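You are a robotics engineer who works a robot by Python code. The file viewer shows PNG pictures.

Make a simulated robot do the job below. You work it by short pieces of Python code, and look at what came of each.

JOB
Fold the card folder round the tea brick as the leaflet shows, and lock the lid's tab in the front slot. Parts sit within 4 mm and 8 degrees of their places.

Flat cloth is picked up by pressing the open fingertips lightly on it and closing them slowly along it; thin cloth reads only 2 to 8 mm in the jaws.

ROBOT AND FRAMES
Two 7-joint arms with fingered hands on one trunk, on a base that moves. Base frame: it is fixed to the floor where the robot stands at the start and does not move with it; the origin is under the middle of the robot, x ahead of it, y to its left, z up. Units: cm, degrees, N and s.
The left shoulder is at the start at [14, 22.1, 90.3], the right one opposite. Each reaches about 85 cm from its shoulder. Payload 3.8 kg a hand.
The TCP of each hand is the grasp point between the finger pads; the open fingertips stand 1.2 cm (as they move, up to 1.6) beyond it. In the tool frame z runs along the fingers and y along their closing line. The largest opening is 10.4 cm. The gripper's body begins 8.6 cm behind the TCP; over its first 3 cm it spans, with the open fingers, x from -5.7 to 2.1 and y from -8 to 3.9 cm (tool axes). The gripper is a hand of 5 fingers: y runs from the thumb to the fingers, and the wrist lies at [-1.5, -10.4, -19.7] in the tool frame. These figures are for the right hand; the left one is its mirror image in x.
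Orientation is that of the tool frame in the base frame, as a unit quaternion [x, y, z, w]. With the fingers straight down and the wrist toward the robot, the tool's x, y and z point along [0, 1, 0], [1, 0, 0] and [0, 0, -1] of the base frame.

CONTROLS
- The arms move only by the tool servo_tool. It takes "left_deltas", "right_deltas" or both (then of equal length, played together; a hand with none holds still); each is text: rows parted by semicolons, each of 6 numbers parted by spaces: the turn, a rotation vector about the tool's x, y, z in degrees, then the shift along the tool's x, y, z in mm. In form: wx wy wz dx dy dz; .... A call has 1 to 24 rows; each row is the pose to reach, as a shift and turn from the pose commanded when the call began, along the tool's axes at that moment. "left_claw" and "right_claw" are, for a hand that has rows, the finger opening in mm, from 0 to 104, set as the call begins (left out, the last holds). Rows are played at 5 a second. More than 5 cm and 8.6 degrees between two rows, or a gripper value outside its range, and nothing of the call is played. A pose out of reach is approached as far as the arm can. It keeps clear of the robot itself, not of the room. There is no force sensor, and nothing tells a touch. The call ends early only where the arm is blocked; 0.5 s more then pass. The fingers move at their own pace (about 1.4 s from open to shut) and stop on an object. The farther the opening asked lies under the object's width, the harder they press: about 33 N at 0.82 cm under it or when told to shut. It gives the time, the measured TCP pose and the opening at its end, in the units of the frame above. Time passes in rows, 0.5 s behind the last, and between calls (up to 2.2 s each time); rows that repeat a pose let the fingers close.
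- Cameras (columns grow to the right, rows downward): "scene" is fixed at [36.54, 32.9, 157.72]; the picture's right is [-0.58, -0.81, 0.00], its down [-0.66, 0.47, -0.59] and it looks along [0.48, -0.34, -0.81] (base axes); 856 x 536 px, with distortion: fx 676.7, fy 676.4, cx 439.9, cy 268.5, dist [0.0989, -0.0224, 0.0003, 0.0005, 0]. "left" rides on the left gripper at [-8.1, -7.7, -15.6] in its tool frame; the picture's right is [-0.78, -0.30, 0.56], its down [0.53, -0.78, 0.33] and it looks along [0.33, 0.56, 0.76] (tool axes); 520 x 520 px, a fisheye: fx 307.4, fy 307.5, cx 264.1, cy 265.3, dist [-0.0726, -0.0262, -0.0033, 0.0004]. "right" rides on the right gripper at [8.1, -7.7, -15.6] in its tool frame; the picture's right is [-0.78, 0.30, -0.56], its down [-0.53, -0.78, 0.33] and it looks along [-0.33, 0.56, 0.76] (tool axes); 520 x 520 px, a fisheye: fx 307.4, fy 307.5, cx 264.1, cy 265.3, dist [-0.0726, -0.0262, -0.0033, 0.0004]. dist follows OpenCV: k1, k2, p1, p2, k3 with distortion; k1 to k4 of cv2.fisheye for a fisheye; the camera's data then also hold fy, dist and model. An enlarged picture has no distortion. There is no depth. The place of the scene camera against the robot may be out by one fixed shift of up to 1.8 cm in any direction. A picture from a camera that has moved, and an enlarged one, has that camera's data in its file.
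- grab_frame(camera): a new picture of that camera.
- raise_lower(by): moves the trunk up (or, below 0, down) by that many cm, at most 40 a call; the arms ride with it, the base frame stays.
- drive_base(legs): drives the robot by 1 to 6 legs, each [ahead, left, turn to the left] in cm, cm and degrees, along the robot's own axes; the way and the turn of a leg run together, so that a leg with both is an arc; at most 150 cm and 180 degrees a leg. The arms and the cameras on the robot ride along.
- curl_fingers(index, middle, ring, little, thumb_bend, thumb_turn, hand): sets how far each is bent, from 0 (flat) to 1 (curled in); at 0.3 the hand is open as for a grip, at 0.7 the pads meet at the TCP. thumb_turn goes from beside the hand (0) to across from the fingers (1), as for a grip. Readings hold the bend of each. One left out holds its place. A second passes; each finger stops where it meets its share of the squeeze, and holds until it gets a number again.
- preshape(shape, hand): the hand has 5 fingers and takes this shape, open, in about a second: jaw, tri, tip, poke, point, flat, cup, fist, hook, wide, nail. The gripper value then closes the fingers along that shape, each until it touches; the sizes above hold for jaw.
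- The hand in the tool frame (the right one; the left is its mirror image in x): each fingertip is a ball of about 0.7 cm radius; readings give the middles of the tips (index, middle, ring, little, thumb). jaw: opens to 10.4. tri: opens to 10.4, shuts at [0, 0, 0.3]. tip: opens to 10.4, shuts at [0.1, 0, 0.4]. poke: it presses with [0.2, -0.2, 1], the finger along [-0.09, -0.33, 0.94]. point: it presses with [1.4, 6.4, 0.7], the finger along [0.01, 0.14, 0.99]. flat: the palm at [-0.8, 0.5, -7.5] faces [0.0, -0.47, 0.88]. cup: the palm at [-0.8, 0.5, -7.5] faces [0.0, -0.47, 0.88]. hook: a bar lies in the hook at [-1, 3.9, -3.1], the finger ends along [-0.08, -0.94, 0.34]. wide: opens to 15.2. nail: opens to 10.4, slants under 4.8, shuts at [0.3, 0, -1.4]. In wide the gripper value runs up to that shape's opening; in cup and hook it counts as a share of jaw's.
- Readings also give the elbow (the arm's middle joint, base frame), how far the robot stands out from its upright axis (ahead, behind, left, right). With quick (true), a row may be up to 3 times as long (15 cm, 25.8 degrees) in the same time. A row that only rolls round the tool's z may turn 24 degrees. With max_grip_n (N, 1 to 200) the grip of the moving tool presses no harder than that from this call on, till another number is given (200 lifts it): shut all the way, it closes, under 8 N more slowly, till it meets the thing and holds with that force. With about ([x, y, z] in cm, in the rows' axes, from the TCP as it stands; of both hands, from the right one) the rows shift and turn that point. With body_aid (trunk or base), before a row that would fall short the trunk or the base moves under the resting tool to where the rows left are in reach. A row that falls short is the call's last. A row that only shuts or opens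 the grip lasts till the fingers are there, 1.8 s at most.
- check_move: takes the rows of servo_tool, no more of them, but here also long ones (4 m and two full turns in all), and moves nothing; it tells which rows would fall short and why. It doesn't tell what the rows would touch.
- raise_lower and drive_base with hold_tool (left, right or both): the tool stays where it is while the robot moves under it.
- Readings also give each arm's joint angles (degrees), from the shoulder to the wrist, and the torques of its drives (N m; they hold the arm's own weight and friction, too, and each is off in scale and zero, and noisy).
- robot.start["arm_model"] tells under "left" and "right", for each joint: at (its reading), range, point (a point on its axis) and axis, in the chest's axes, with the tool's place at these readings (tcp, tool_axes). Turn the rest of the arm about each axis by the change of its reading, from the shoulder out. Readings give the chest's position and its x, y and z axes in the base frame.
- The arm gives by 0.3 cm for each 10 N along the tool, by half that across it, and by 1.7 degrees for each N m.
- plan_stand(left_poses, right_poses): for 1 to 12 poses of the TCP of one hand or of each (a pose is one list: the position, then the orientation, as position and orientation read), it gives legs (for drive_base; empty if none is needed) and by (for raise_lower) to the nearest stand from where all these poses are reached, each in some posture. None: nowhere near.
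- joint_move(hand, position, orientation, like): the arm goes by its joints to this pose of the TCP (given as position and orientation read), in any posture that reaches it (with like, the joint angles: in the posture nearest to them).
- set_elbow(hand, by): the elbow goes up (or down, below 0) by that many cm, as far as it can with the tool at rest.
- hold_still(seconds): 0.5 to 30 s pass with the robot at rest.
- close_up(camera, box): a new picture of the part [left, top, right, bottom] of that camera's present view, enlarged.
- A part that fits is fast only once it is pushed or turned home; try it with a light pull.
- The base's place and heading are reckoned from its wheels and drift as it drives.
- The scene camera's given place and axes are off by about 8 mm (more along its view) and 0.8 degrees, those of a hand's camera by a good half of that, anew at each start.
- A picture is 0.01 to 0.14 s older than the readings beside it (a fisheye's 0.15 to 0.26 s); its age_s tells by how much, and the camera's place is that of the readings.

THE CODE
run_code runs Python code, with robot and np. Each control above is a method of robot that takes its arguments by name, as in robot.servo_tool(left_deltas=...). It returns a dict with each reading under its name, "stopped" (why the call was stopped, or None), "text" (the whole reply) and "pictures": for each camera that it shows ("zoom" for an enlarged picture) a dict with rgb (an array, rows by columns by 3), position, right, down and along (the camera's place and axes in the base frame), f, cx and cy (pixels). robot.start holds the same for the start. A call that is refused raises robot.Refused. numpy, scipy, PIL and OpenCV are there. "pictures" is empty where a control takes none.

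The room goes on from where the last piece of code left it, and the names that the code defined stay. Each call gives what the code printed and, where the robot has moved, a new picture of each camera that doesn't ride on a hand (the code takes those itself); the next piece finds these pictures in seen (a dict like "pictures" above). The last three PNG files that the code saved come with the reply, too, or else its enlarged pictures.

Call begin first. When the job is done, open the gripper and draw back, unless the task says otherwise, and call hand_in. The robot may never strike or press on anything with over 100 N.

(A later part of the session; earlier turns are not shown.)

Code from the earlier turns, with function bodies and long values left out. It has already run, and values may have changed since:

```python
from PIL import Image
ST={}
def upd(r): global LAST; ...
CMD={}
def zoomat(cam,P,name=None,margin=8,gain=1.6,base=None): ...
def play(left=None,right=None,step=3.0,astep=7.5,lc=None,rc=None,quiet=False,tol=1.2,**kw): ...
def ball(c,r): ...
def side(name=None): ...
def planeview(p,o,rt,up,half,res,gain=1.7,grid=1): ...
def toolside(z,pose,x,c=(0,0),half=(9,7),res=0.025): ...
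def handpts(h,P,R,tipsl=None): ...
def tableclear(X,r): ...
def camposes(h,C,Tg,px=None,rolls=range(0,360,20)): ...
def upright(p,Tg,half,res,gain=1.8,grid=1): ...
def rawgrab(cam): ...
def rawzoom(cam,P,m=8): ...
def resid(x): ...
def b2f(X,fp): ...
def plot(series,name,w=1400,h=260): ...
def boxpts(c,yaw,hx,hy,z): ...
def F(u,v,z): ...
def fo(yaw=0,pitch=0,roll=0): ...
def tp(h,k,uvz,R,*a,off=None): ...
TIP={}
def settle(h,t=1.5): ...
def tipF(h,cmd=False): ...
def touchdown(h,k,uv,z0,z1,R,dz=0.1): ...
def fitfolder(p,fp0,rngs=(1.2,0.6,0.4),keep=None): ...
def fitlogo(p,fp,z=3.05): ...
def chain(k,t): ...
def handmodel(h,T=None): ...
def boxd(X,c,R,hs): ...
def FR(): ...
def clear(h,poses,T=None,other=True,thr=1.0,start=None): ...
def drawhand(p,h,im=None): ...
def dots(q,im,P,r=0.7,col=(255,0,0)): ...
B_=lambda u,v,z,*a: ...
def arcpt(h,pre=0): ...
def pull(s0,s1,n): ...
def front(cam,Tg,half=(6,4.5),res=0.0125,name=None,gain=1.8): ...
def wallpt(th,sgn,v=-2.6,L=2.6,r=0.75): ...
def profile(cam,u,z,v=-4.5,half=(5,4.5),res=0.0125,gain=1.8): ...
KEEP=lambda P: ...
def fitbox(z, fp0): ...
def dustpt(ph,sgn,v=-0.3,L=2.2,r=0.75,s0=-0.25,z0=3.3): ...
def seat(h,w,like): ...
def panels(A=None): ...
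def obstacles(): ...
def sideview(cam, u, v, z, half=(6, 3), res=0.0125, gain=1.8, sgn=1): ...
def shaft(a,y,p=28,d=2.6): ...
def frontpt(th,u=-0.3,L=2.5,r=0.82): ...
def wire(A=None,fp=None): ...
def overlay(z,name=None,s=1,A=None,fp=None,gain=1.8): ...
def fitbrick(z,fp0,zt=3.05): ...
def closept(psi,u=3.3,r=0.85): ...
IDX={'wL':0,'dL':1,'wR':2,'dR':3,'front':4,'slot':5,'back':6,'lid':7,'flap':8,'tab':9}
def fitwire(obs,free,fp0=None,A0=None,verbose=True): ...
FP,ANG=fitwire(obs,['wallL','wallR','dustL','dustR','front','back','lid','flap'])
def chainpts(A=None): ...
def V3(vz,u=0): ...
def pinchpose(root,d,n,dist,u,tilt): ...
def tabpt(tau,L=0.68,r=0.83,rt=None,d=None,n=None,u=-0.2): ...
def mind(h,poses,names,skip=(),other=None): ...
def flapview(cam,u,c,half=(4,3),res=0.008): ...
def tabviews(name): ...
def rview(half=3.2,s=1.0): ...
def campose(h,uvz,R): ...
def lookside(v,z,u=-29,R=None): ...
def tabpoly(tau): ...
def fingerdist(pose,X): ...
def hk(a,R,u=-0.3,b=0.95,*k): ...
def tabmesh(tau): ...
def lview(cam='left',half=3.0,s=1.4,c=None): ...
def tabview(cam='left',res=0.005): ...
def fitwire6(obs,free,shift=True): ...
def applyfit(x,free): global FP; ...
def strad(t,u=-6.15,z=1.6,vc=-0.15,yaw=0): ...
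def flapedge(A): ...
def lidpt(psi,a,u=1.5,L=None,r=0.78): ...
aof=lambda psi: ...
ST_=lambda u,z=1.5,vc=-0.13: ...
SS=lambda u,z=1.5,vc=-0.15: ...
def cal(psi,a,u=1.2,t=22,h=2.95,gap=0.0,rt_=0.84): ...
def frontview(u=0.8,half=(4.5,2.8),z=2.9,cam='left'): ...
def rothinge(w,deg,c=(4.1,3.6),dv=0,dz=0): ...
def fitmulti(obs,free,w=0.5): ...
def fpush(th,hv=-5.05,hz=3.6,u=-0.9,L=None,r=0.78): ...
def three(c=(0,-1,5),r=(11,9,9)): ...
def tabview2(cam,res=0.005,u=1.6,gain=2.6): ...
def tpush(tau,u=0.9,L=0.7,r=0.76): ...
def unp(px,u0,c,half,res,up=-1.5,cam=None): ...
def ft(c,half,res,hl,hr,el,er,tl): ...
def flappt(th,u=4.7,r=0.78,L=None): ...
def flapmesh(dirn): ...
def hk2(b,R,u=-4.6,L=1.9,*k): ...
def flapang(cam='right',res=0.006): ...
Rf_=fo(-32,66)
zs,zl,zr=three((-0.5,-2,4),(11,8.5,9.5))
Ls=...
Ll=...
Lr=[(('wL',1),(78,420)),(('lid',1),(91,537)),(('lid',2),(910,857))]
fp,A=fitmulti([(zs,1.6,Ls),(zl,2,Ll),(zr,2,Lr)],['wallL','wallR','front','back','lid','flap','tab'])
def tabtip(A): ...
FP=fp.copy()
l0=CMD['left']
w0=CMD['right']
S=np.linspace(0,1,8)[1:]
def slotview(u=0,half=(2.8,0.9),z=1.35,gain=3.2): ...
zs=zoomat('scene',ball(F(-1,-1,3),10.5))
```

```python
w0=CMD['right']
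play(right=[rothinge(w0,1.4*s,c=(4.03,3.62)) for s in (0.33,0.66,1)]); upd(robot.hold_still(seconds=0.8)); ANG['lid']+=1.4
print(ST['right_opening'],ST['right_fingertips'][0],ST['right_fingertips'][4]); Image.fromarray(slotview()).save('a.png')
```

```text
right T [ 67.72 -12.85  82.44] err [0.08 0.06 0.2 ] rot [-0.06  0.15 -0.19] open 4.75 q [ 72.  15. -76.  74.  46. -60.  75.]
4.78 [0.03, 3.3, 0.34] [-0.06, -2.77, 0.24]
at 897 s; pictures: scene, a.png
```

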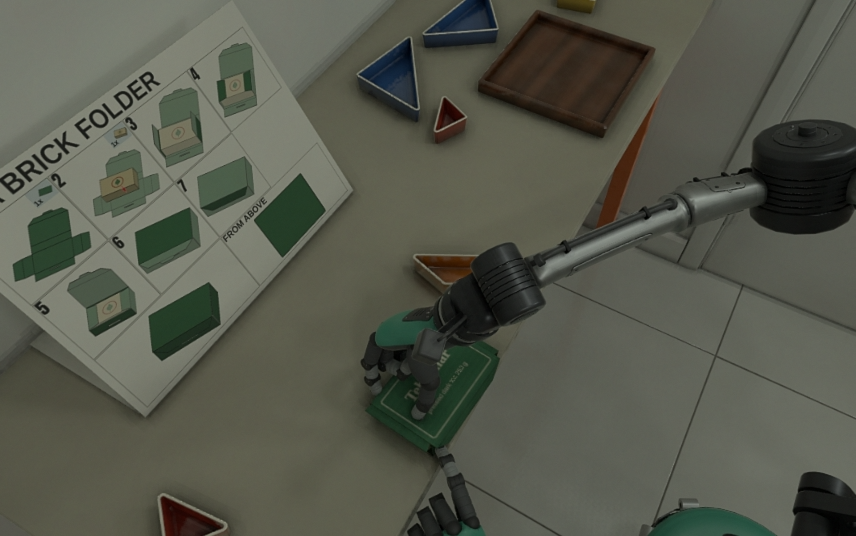

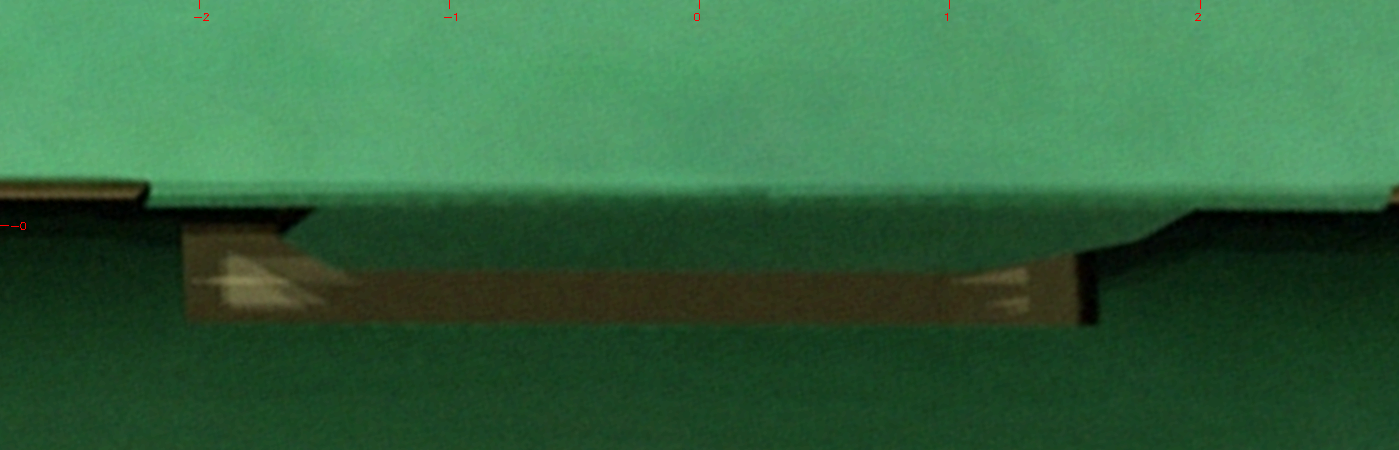

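```python
play(right=[rothinge(CMD['right'],0.3,c=(4.03,3.62))],quiet=True)
l0=CMD['left']
play(left=[(l0[0]+FR()@np.array([0,-0.12*i,-0.01*i]),l0[1]) for i in range(1,7)]+[(l0[0]+FR()@np.array([-0.5,-2.2,0]),l0[1],0.5)],quiet=True); upd(robot.hold_still(seconds=0.8)); i0=slotview()
print(ST['right_opening'],ST['right_fingertips'][0],ST['right_fingertips'][4])
play(left=[tp('left',0,(-4.0,-7.5,2.3),Rf_,0.8),tp('left',0,fpush(66,hv=-5.25,u=-3.8,L=1.75),Rf_,0.4)],quiet=True); upd(robot.hold_still(seconds=0.5)); i1=slotview()
Image.fromarray(np.vstack([i0,i1])).save('a.png'); ANG.update(front=85,lid=85.5,back=95); zs=zoomat('scene',ball(F(-1,-1,3),10.5)); overlay(zs,'b.png',1.4)
```

```text
4.65 [0.01, 3.17, 0.38] [0.06, -2.89, 0.31]
at 903 s; pictures: scene, a.png, b.png
```

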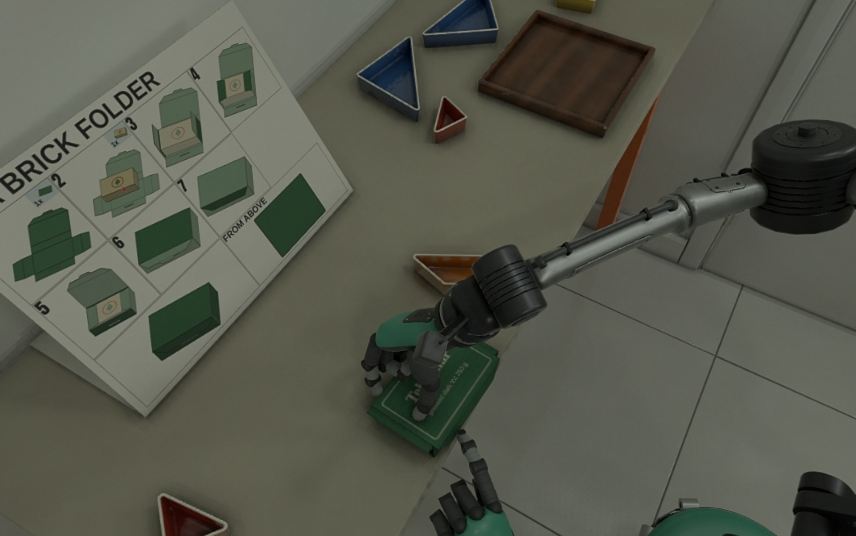

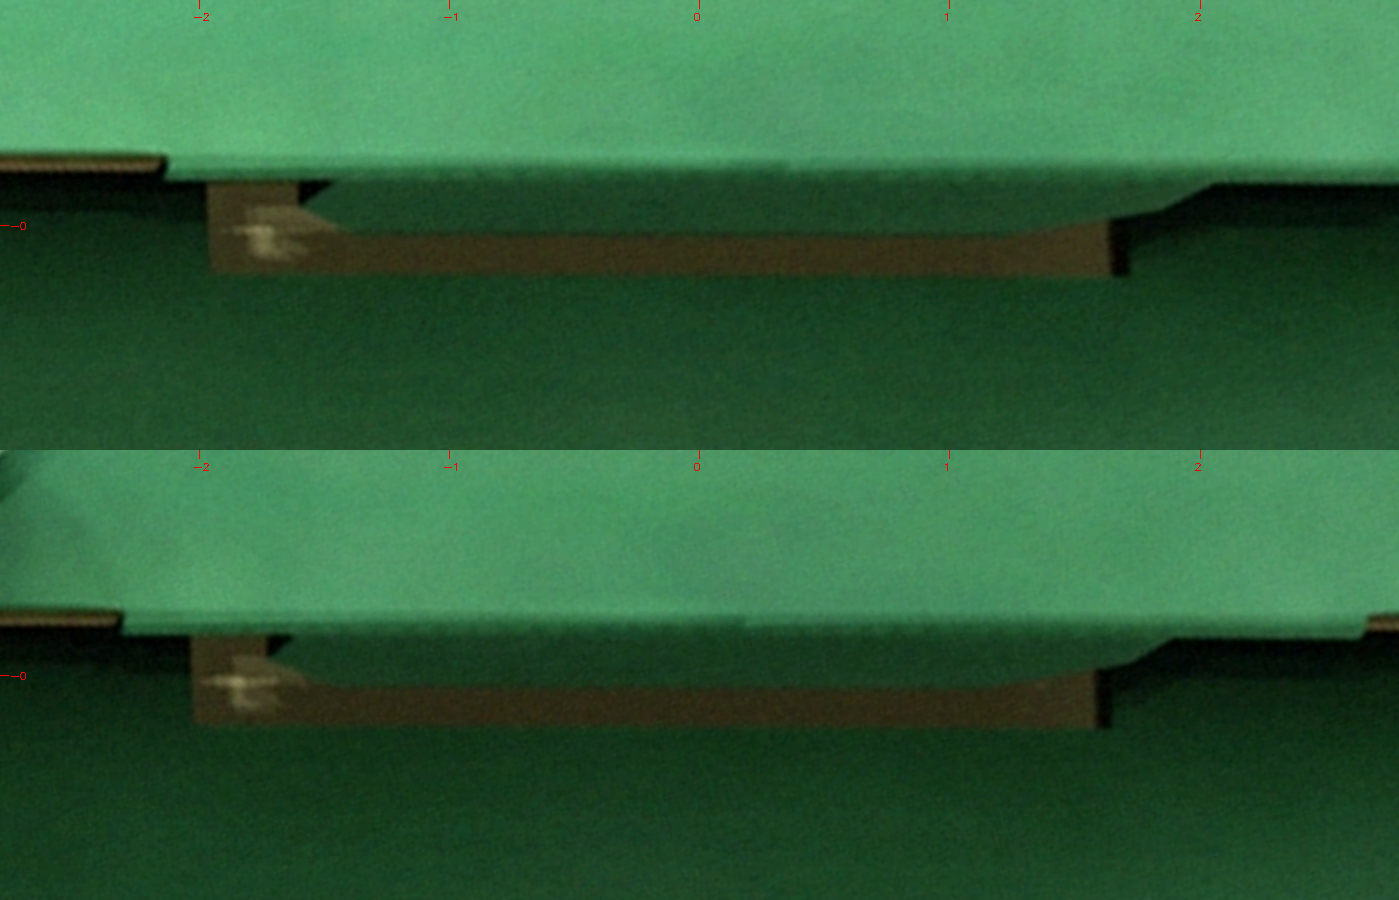

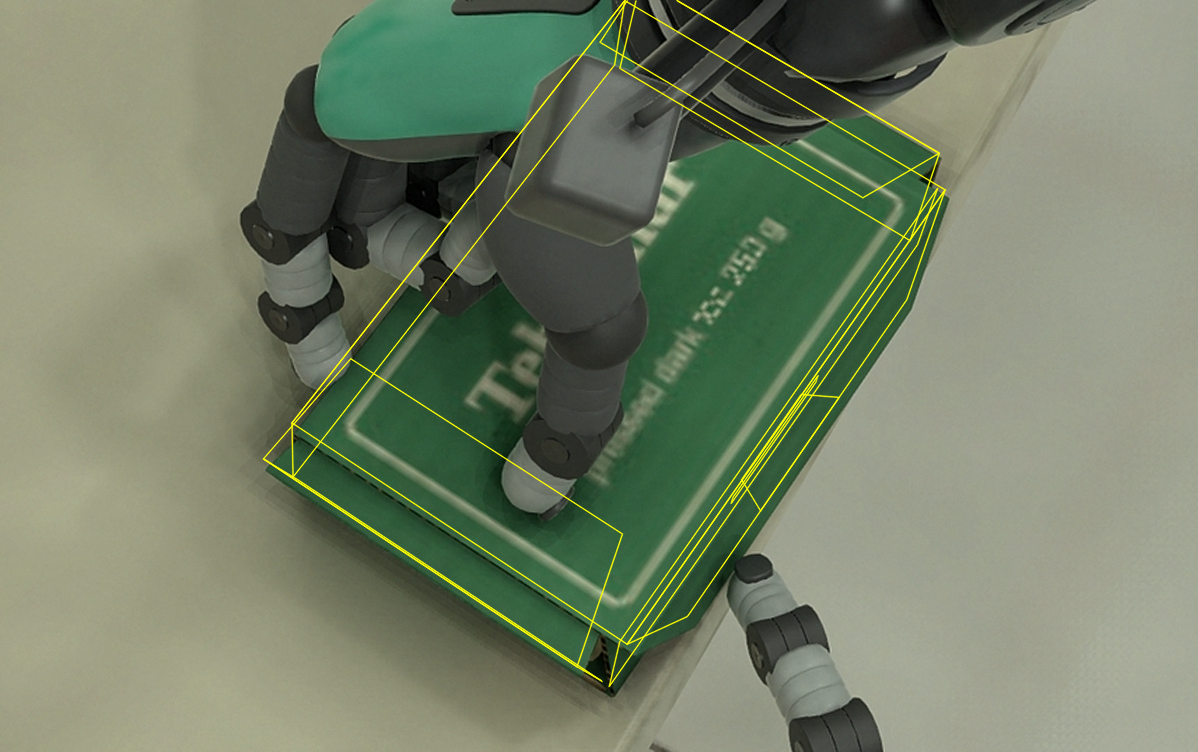

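```python
ims=[]
for seq_ in([(70,-5.3),(75,-5.3),(80,-5.3),(84,-5.3)],[(88,-5.3),(90,-5.2),(90,-5.1)],[(90,-5.0),(90,-4.9),(90,-4.8)]):
    play(left=[tp('left',0,fpush(th,hv=hv,u=-3.8,L=1.75),Rf_) for th,hv in seq_],quiet=True); upd(robot.hold_still(seconds=0.7)); ims.append(slotview(half=(2.8,0.7)))
    print(ST['right_opening'],ST['right_fingertips'][0],ST['right_fingertips'][4],tipF('left')[0])
Image.fromarray(np.vstack(ims)).save('a.png'); ANG.update(front=90,lid=90,back=90,flap=90); zs=zoomat('scene',ball(F(-1,-1,3),10.5)); overlay(zs,'b.png',1.4)
```

```text
4.64 [0.01, 3.17, 0.38] [0.06, -2.89, 0.31] [-3.69 -6.29  1.94]
4.65 [-0.11, 3.32, 0.46] [0.06, -2.89, 0.31] [-3.8  -6.02  1.93]
4.79 [-0.07, 3.45, 0.4] [0.06, -2.85, 0.34] [-3.74 -5.82  2.06]
at 908 s; pictures: scene, a.png, b.png
```

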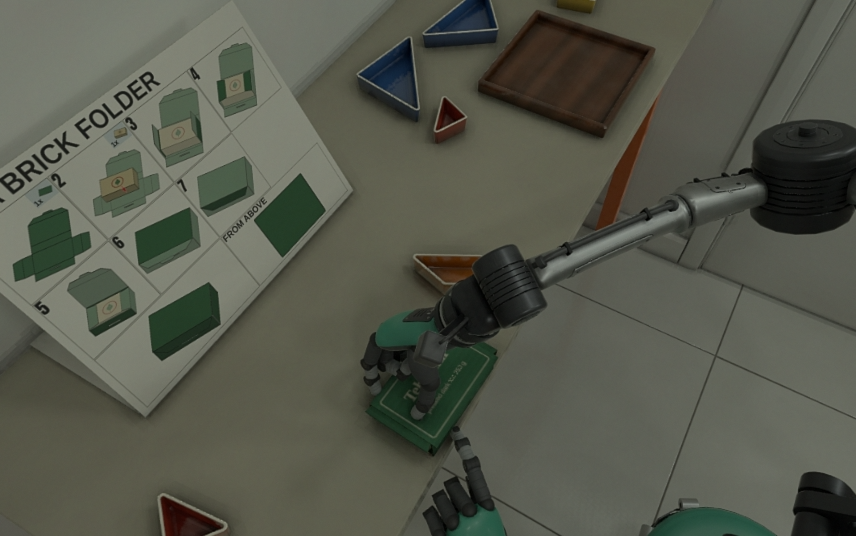

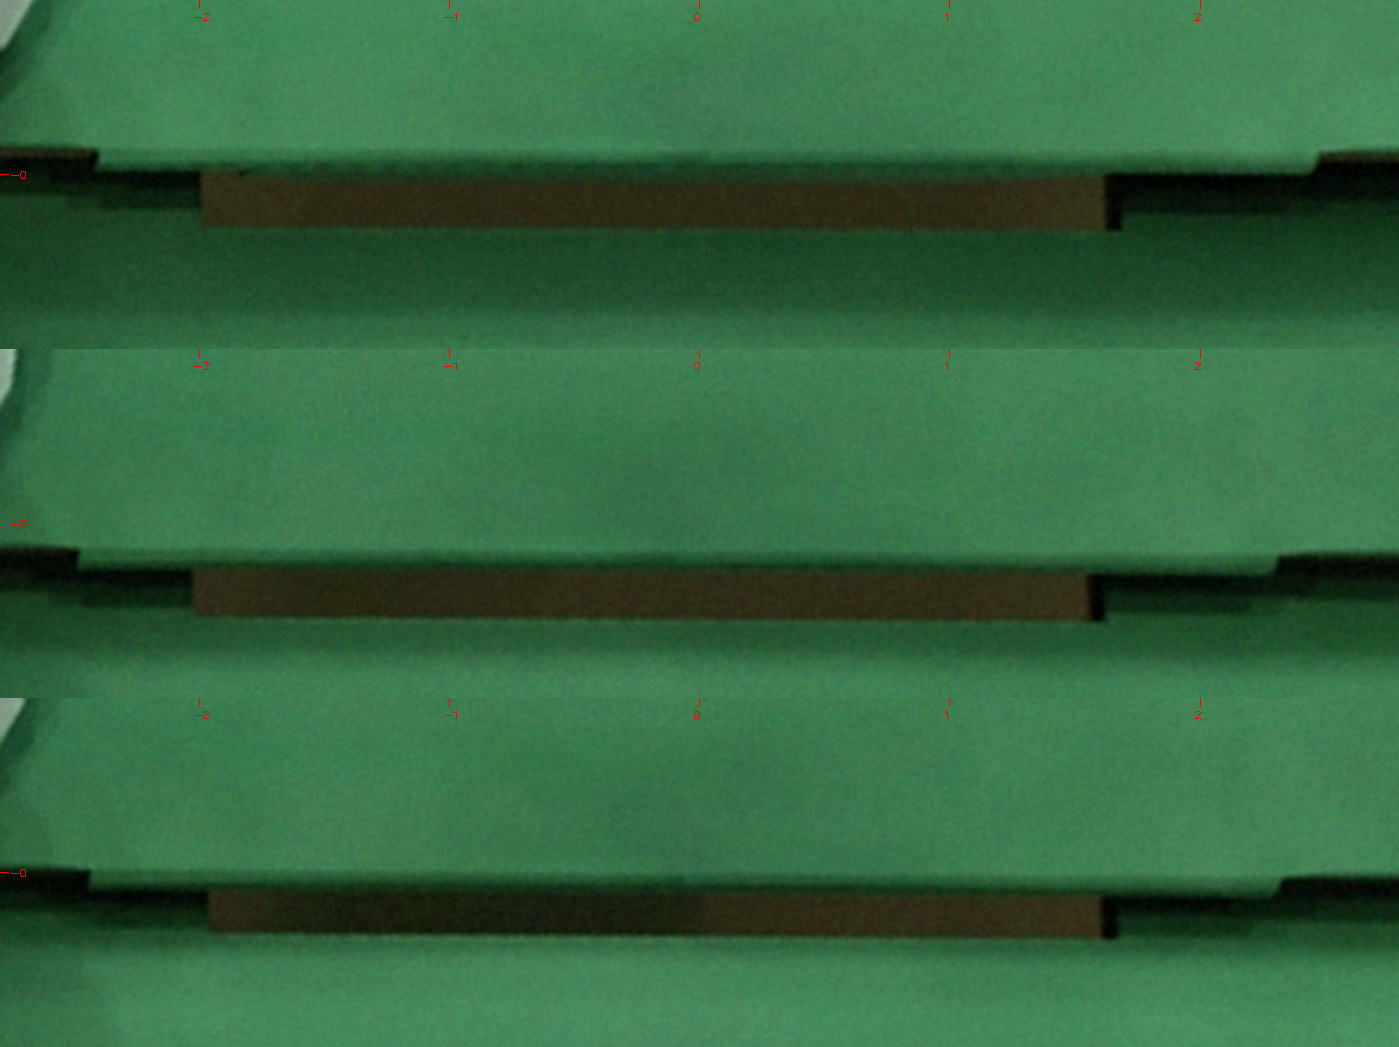

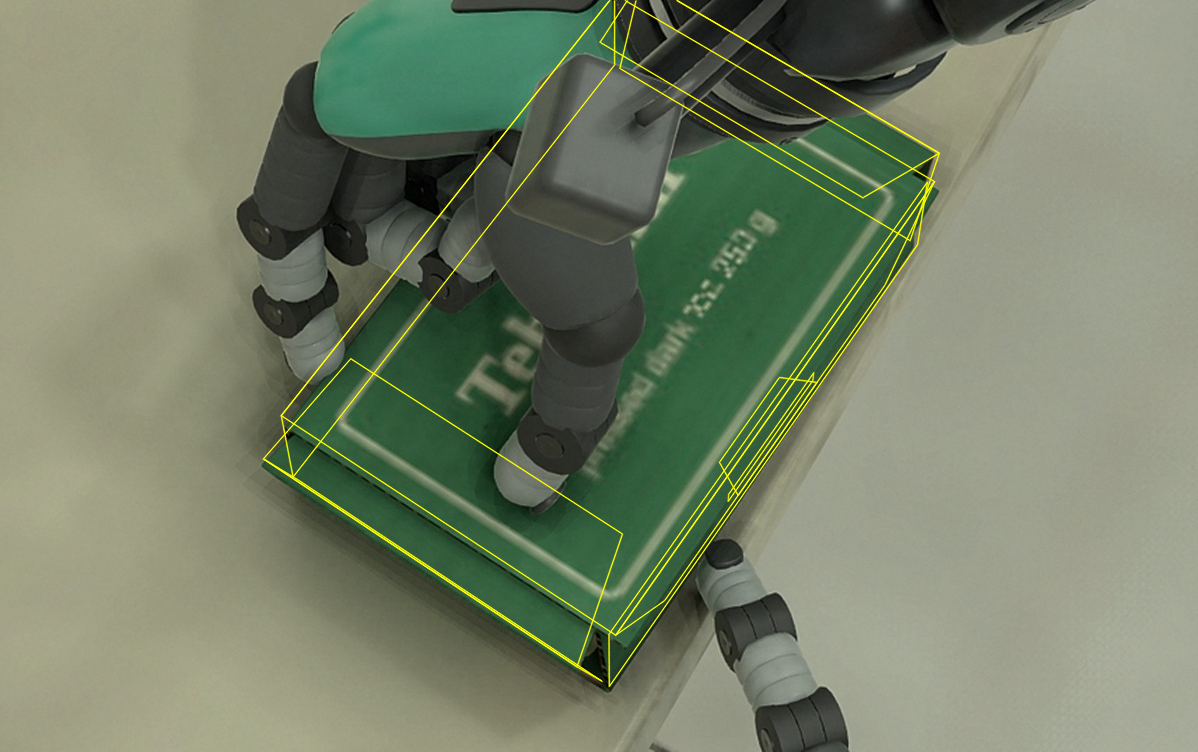

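```python
w0=CMD['right']
play(right=[(w0[0]+V3([0.08*i,0.15*i]),w0[1]) for i in range(1,7)],quiet=True); upd(robot.hold_still(seconds=1.0)); ims=[slotview(half=(2.8,0.7))]
play(right=[(w0[0]+V3([0.8,5]),w0[1],1.5)],quiet=True)
for hvs in((-4.9,-5.0,-5.15),(-5.3,-5.5,-5.8,-6.3,-7)):
    play(left=[tp('left',0,fpush(90,hv=hv,u=-3.8,L=1.72),Rf_) for hv in hvs],quiet=True); upd(robot.hold_still(seconds=1.0)); ims.append(slotview(half=(2.8,0.7)))
play(right=[(w0[0]+V3([0.8,14],u=10),w0[1])]); upd(robot.hold_still(seconds=2.0)); ims.append(slotview(half=(2.8,0.7)))
Image.fromarray(np.vstack(ims)).save('a.png'); zs=zoomat('scene',ball(F(0,-1,3),10.5)); overlay(zs,'b.png',1.4)
```

```text
right T [ 67.62 -22.93  96.18] err [-0.04  0.02 -0.05] rot [-0.12 -0.12 -0.23] open 6.66 q [ 81.  33. -68.  91.  60. -72.  68.]
at 920 s; pictures: scene, a.png, b.png
```

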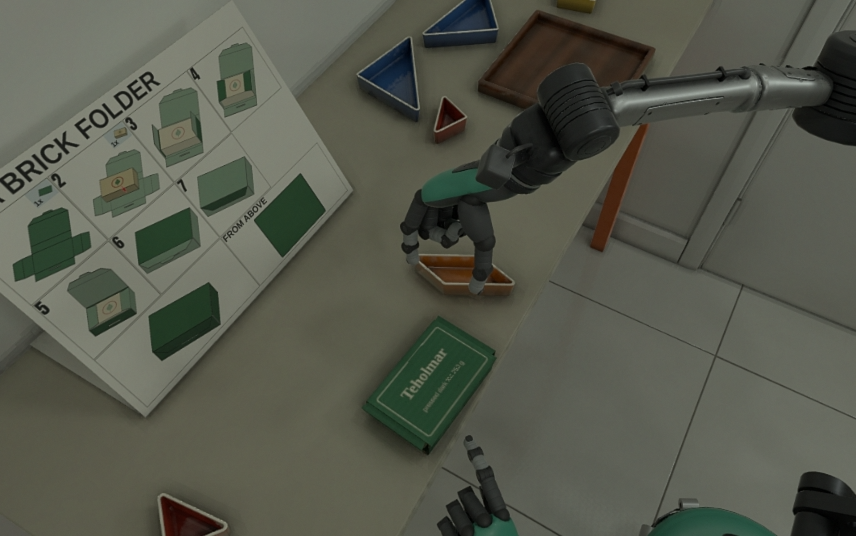

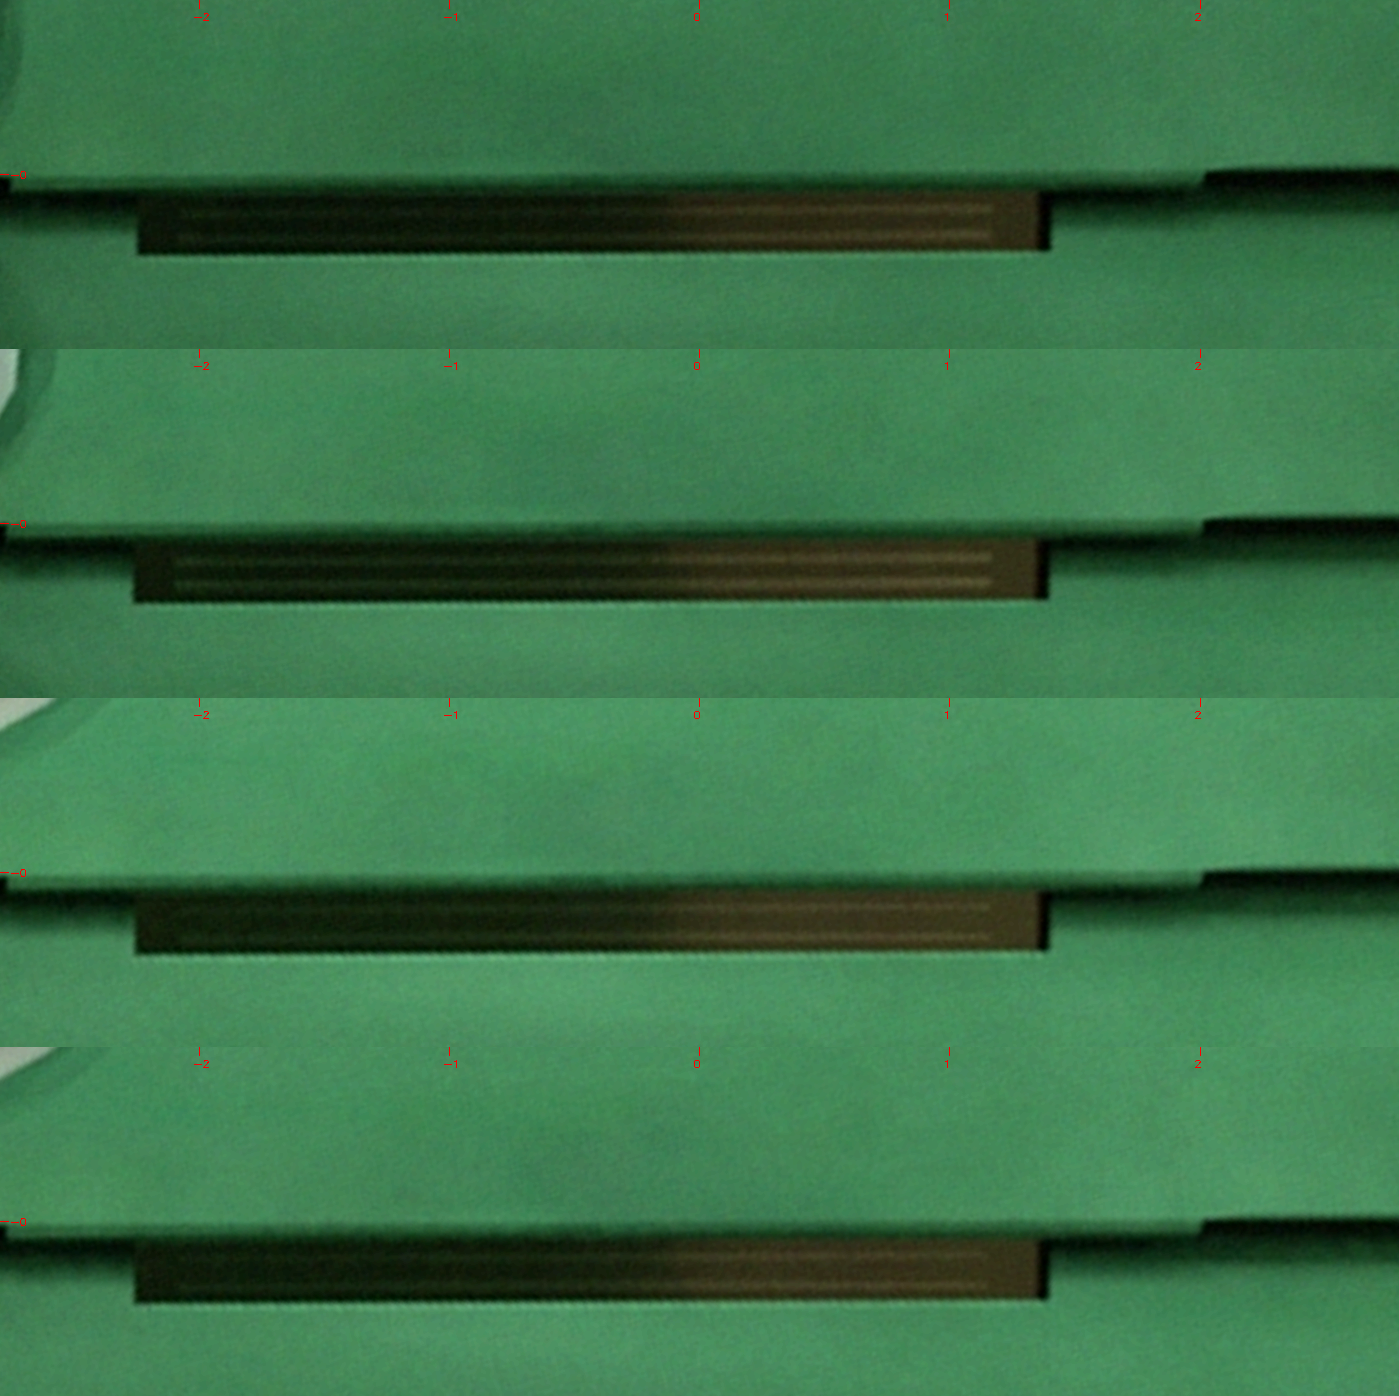

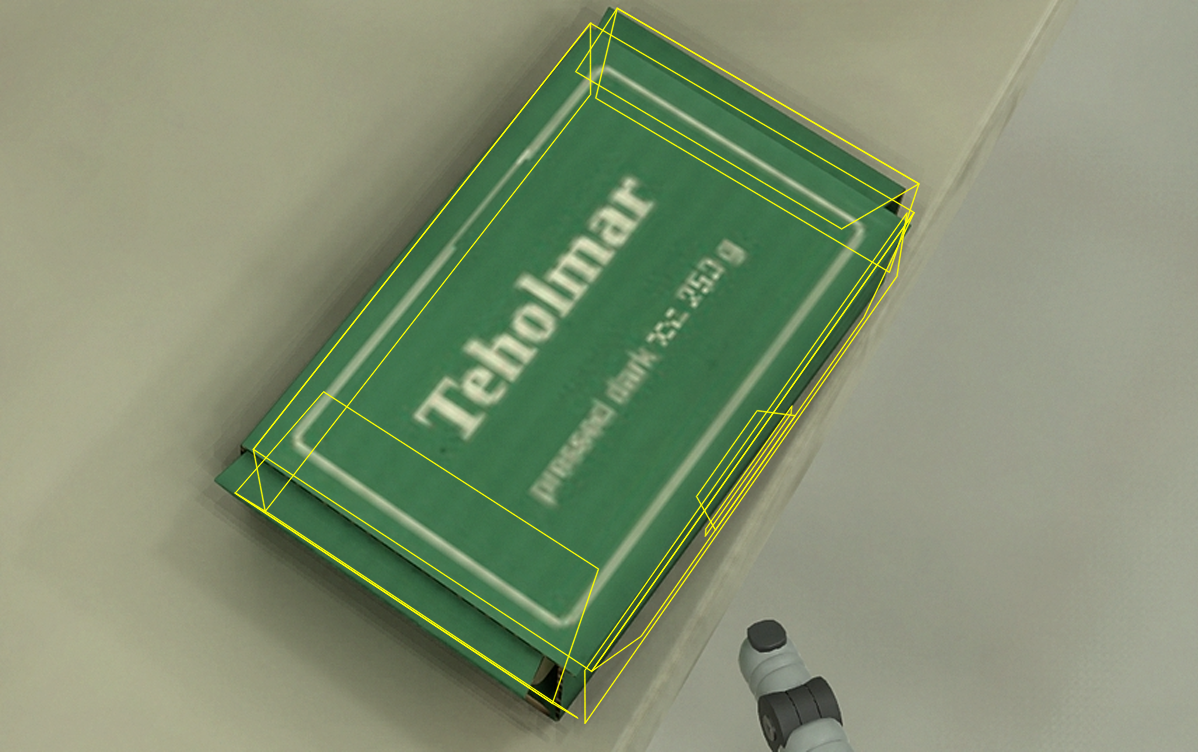

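```python
upd(robot.preshape(shape='point',hand='right'))
play(left=[tp('left',0,(-8,-11,7),Rf_),tp('left',0,(-14,-7,11),fo(-50,30))])
play(right=[tp('right',0,(14,-6,13),fo(55,27),off=[1.42,6.23,0])]); settle('right',0.8); settle('left',0.5)
zs,zl,zr=three((0,0,2),(10,9.5,9.5))
```

```text
left T [58.14  1.95 85.74] err [ 0.05 -0.06 -0.01] rot [0.12 0.25 0.17] open 0.0 q [ 14.  64. -20. 105. 117. -36. -64.]
right T [ 56.3  -36.41  88.05] err [-0.12 -0.03 -0.02] rot [-0.24 -0.09 -0.08] open 9.61 q [ 57.  78. -72. 118. 108. -14. -40.]
right [ 1.4   6.34  0.1  -0.99 -0.67 -5.88 -2.53 -0.97 -6.19 -3.7  -1.07 -6.71  1.69  2.97 -2.77]
left [-1.39  6.21 -0.08  0.87 -0.68 -5.78  2.6  -0.88 -6.31  3.73 -0.95 -6.81 -1.75  3.1  -2.74]
at 927 s; pictures: scene, a.png, b.png, c.png
```

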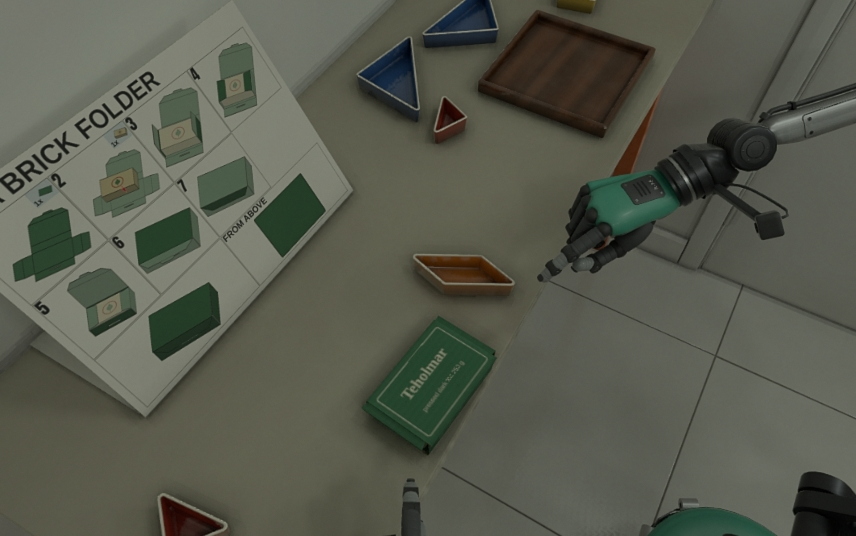

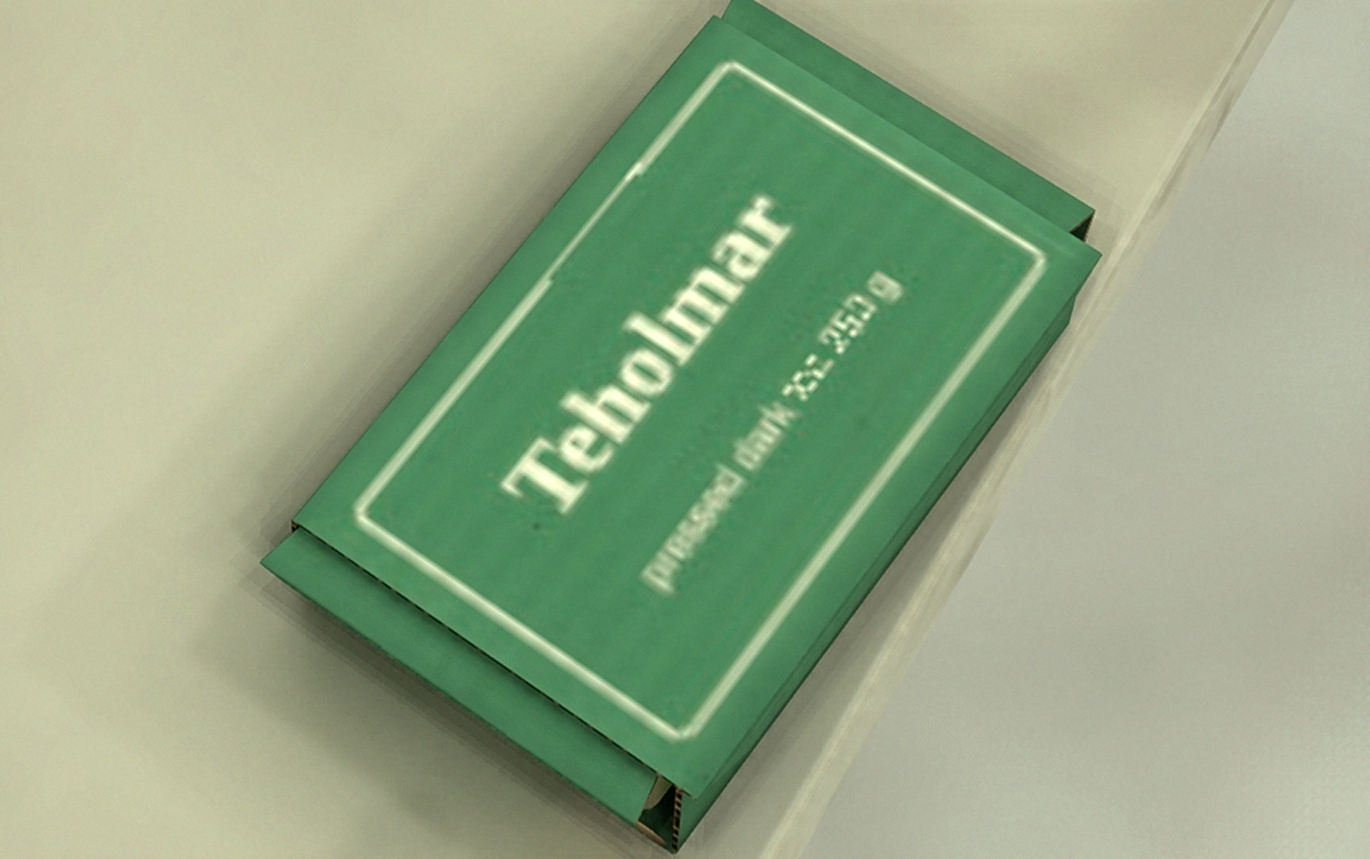

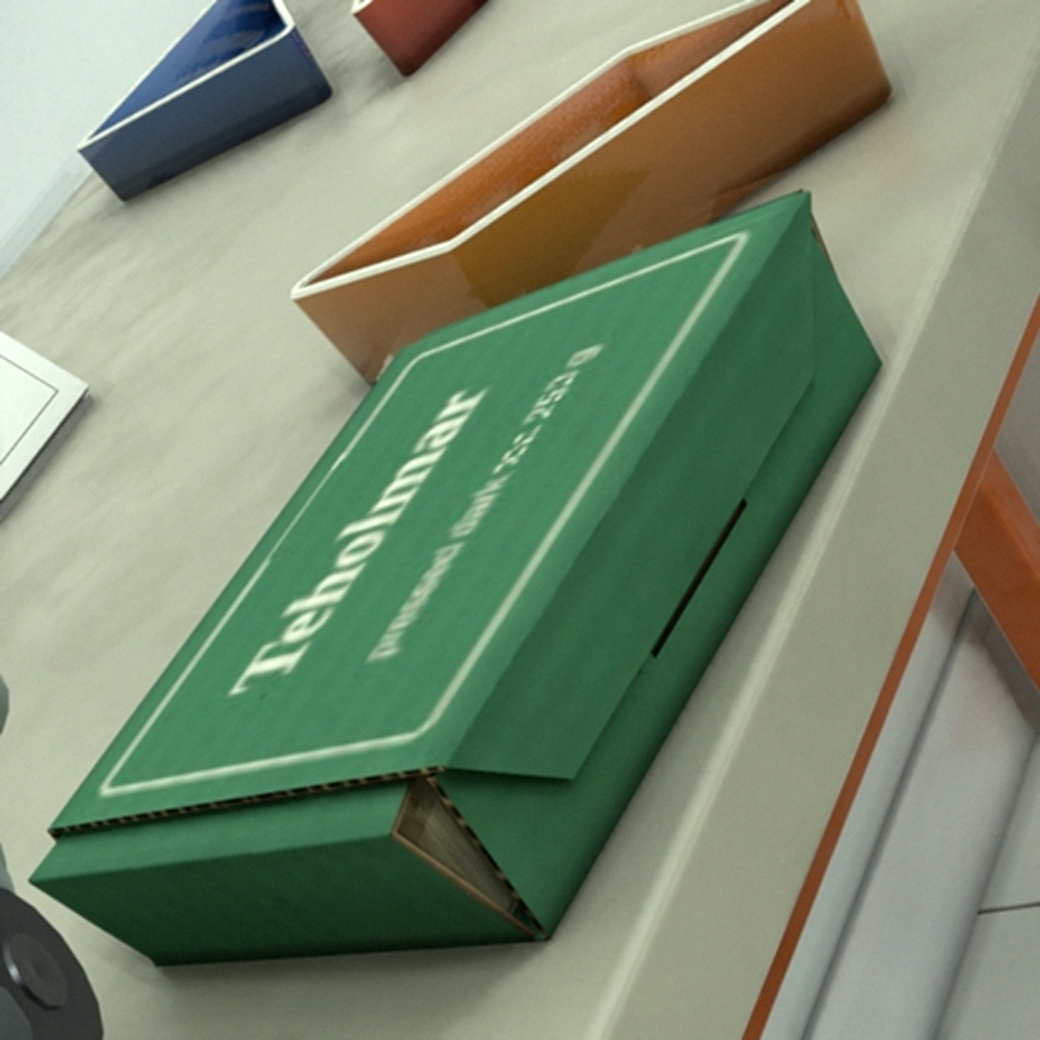

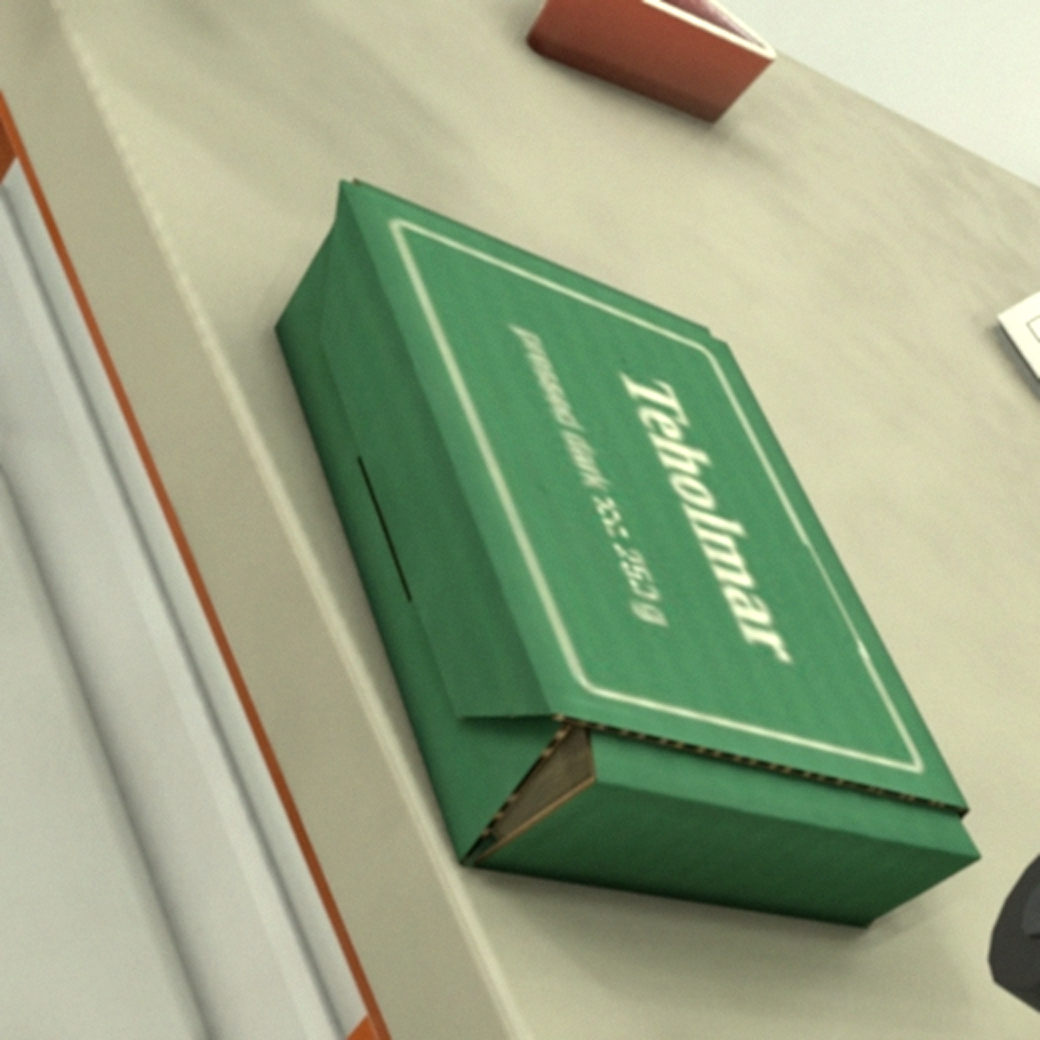

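```python
import inspect
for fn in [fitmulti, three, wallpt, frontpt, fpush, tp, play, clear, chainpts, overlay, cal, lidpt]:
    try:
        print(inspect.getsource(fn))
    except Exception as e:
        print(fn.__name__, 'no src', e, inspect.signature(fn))
print(FP, ANG)
Ls=[(('lid',0),(292,520)),(('lid',1),(692,796)),(('lid',2),(1102,254)),(('lid',3),(712,15)),(('wallL',2),(260,563)),(('wallL',1),(638,821)),(('wallR',1),(1094,211)),(('front',0),(676,853))]
```

```text
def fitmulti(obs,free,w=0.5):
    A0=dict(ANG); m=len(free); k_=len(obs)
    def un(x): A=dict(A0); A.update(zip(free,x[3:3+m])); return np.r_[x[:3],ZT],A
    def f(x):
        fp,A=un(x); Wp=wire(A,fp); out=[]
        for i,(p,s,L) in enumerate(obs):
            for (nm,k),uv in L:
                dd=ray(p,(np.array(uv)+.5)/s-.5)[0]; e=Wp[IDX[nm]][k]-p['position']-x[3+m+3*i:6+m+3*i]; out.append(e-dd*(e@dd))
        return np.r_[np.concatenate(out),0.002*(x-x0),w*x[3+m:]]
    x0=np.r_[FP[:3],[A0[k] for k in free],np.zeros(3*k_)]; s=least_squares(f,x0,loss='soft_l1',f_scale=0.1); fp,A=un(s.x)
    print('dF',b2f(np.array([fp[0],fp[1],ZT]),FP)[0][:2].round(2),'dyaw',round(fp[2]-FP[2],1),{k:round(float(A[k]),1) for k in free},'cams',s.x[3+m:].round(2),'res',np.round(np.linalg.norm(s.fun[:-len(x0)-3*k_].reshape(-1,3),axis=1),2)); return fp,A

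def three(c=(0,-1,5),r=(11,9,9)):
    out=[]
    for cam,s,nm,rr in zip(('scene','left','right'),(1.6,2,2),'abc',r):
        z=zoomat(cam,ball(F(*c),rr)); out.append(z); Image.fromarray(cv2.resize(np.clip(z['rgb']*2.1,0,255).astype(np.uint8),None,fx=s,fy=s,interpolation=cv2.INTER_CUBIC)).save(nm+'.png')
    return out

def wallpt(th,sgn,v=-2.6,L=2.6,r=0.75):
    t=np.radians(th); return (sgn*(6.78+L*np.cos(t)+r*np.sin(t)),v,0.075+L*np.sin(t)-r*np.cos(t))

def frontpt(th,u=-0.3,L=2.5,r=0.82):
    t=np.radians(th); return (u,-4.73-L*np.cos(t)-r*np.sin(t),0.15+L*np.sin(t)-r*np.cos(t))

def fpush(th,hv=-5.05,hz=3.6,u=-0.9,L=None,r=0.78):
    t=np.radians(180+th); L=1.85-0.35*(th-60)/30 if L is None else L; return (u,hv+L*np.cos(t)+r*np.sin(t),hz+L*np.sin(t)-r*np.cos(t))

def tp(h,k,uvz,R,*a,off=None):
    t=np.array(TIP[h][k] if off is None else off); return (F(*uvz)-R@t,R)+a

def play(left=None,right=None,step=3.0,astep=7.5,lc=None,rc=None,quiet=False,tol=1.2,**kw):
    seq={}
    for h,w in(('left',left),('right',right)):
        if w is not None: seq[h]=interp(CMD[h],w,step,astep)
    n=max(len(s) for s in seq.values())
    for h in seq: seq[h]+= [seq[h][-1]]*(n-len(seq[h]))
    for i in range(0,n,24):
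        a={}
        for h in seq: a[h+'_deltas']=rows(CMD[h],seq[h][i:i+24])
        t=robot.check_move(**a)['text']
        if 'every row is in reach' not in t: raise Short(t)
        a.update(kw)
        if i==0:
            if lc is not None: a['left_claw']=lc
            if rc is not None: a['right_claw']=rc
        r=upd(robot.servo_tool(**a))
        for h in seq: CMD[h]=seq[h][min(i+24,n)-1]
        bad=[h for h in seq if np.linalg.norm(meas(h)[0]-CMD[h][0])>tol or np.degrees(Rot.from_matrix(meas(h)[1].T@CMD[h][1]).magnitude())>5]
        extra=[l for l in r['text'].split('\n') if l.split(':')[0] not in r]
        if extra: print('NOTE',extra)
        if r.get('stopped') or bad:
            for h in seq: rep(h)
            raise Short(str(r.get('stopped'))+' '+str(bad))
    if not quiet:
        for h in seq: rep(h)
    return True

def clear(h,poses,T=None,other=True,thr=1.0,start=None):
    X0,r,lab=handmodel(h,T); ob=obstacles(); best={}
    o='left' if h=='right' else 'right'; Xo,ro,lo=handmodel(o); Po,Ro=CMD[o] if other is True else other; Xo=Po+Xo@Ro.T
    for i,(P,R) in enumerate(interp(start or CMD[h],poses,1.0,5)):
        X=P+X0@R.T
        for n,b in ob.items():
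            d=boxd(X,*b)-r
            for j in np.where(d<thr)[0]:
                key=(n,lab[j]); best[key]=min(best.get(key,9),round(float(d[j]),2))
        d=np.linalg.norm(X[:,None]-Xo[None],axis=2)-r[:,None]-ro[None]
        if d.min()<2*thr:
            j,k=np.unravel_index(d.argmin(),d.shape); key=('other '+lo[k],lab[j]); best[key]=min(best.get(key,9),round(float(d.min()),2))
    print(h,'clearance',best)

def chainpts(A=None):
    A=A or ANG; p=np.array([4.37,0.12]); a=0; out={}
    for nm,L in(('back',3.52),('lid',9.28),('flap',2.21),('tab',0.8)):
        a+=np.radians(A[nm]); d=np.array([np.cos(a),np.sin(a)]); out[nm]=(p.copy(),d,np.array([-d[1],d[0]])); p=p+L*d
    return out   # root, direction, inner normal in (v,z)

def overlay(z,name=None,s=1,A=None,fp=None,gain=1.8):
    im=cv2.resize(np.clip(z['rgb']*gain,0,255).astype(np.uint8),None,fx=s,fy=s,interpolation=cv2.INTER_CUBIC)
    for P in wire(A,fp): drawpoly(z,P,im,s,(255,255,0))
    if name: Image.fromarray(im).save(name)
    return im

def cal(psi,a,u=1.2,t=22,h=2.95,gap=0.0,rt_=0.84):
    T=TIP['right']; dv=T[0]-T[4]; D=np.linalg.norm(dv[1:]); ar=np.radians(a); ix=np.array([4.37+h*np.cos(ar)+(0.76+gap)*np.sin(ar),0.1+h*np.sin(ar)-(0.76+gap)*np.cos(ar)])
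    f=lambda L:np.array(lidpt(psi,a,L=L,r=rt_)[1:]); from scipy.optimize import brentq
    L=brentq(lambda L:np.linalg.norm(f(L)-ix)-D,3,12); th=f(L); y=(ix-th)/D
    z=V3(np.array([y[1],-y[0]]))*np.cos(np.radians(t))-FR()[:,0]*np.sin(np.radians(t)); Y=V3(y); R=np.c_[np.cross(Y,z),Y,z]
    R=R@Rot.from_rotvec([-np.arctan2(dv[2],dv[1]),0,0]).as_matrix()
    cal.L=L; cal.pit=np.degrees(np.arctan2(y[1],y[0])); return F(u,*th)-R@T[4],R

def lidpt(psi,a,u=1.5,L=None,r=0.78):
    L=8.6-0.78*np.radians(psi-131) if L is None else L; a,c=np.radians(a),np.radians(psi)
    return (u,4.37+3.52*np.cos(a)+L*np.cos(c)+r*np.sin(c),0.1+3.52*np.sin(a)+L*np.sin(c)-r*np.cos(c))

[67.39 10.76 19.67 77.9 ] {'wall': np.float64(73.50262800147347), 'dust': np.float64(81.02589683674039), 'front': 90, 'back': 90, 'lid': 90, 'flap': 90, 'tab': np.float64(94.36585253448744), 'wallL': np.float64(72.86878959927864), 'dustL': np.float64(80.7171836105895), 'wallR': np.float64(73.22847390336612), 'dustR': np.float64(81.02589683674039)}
at 927 s; pictures: none, as the robot has not moved
```

```python
Ll=[(('lid',0),(50,831)),(('lid',1),(443,768)),(('lid',2),(806,191)),(('flap',1),(573,779)),(('front',0),(546,939)),(('front',3),(882,362)),(('wallL',1),(394,832)),(('wallL',2),(30,880)),(('wallL',3),(158,965))]
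Lr=[(('lid',1),(343,181)),(('lid',2),(556,715)),(('lid',3),(969,809)),(('lid',0),(722,339)),(('flap',2),(461,717)),(('front',0),(276,328)),(('front',3),(464,864)),(('wallR',1),(596,781)),(('wallR',2),(980,856)),(('wallR',3),(867,925))]
fp,A=fitmulti([(zs,1.6,Ls),(zl,2,Ll),(zr,2,Lr)],['wallL','wallR','front','back','lid','flap'])
overlay(zs,'a.png',1.6,A,fp);overlay(zl,'b.png',2,A,fp);overlay(zr,'c.png',2,A,fp)
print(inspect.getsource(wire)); print(IDX)
```

```text
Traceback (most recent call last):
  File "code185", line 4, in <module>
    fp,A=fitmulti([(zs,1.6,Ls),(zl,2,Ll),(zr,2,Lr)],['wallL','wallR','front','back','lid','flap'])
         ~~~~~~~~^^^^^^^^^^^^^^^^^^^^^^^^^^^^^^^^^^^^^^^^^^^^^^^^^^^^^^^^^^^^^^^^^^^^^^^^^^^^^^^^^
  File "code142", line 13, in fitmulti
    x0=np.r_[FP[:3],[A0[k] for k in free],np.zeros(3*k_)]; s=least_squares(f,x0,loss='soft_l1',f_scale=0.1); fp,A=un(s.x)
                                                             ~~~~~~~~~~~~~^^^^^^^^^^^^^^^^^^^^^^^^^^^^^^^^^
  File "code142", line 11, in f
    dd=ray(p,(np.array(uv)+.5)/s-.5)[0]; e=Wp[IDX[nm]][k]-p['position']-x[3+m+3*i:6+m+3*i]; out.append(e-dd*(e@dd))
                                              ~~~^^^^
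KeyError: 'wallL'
at 927 s; pictures: none, as the robot has not moved
```

```python
rn=lambda L:[(({'wallL':'wL','wallR':'wR'}.get(n,n),k),uv) for (n,k),uv in L]
Ls,Ll,Lr=rn(Ls),rn(Ll),rn(Lr)
fp,A=fitmulti([(zs,1.6,Ls),(zl,2,Ll),(zr,2,Lr)],['wallL','wallR','front','back','lid','flap'])
overlay(zs,'a.png',1.6,A,fp);overlay(zl,'b.png',2,A,fp);overlay(zr,'c.png',2,A,fp)
```

```text
dF [-0.17  0.42] dyaw -1.4 {'wallL': 74.7, 'wallR': 74.3, 'front': 90.0, 'back': 94.9, 'lid': 85.1, 'flap': 96.4} cams [ 0.03 -0.   -0.    0.12 -0.   -0.01 -0.18  0.   -0.22] res [0.03 0.07 0.05 0.05 0.06 0.04 0.02 0.04 0.05 0.03 0.02 0.02 0.05 0.09 0.02 0.01 0.07 0.02 0.01 0.04 0.08 0.02 0.02 0.01 0.01 0.02 0.11]
at 927 s; pictures: a.png, b.png, c.png
```

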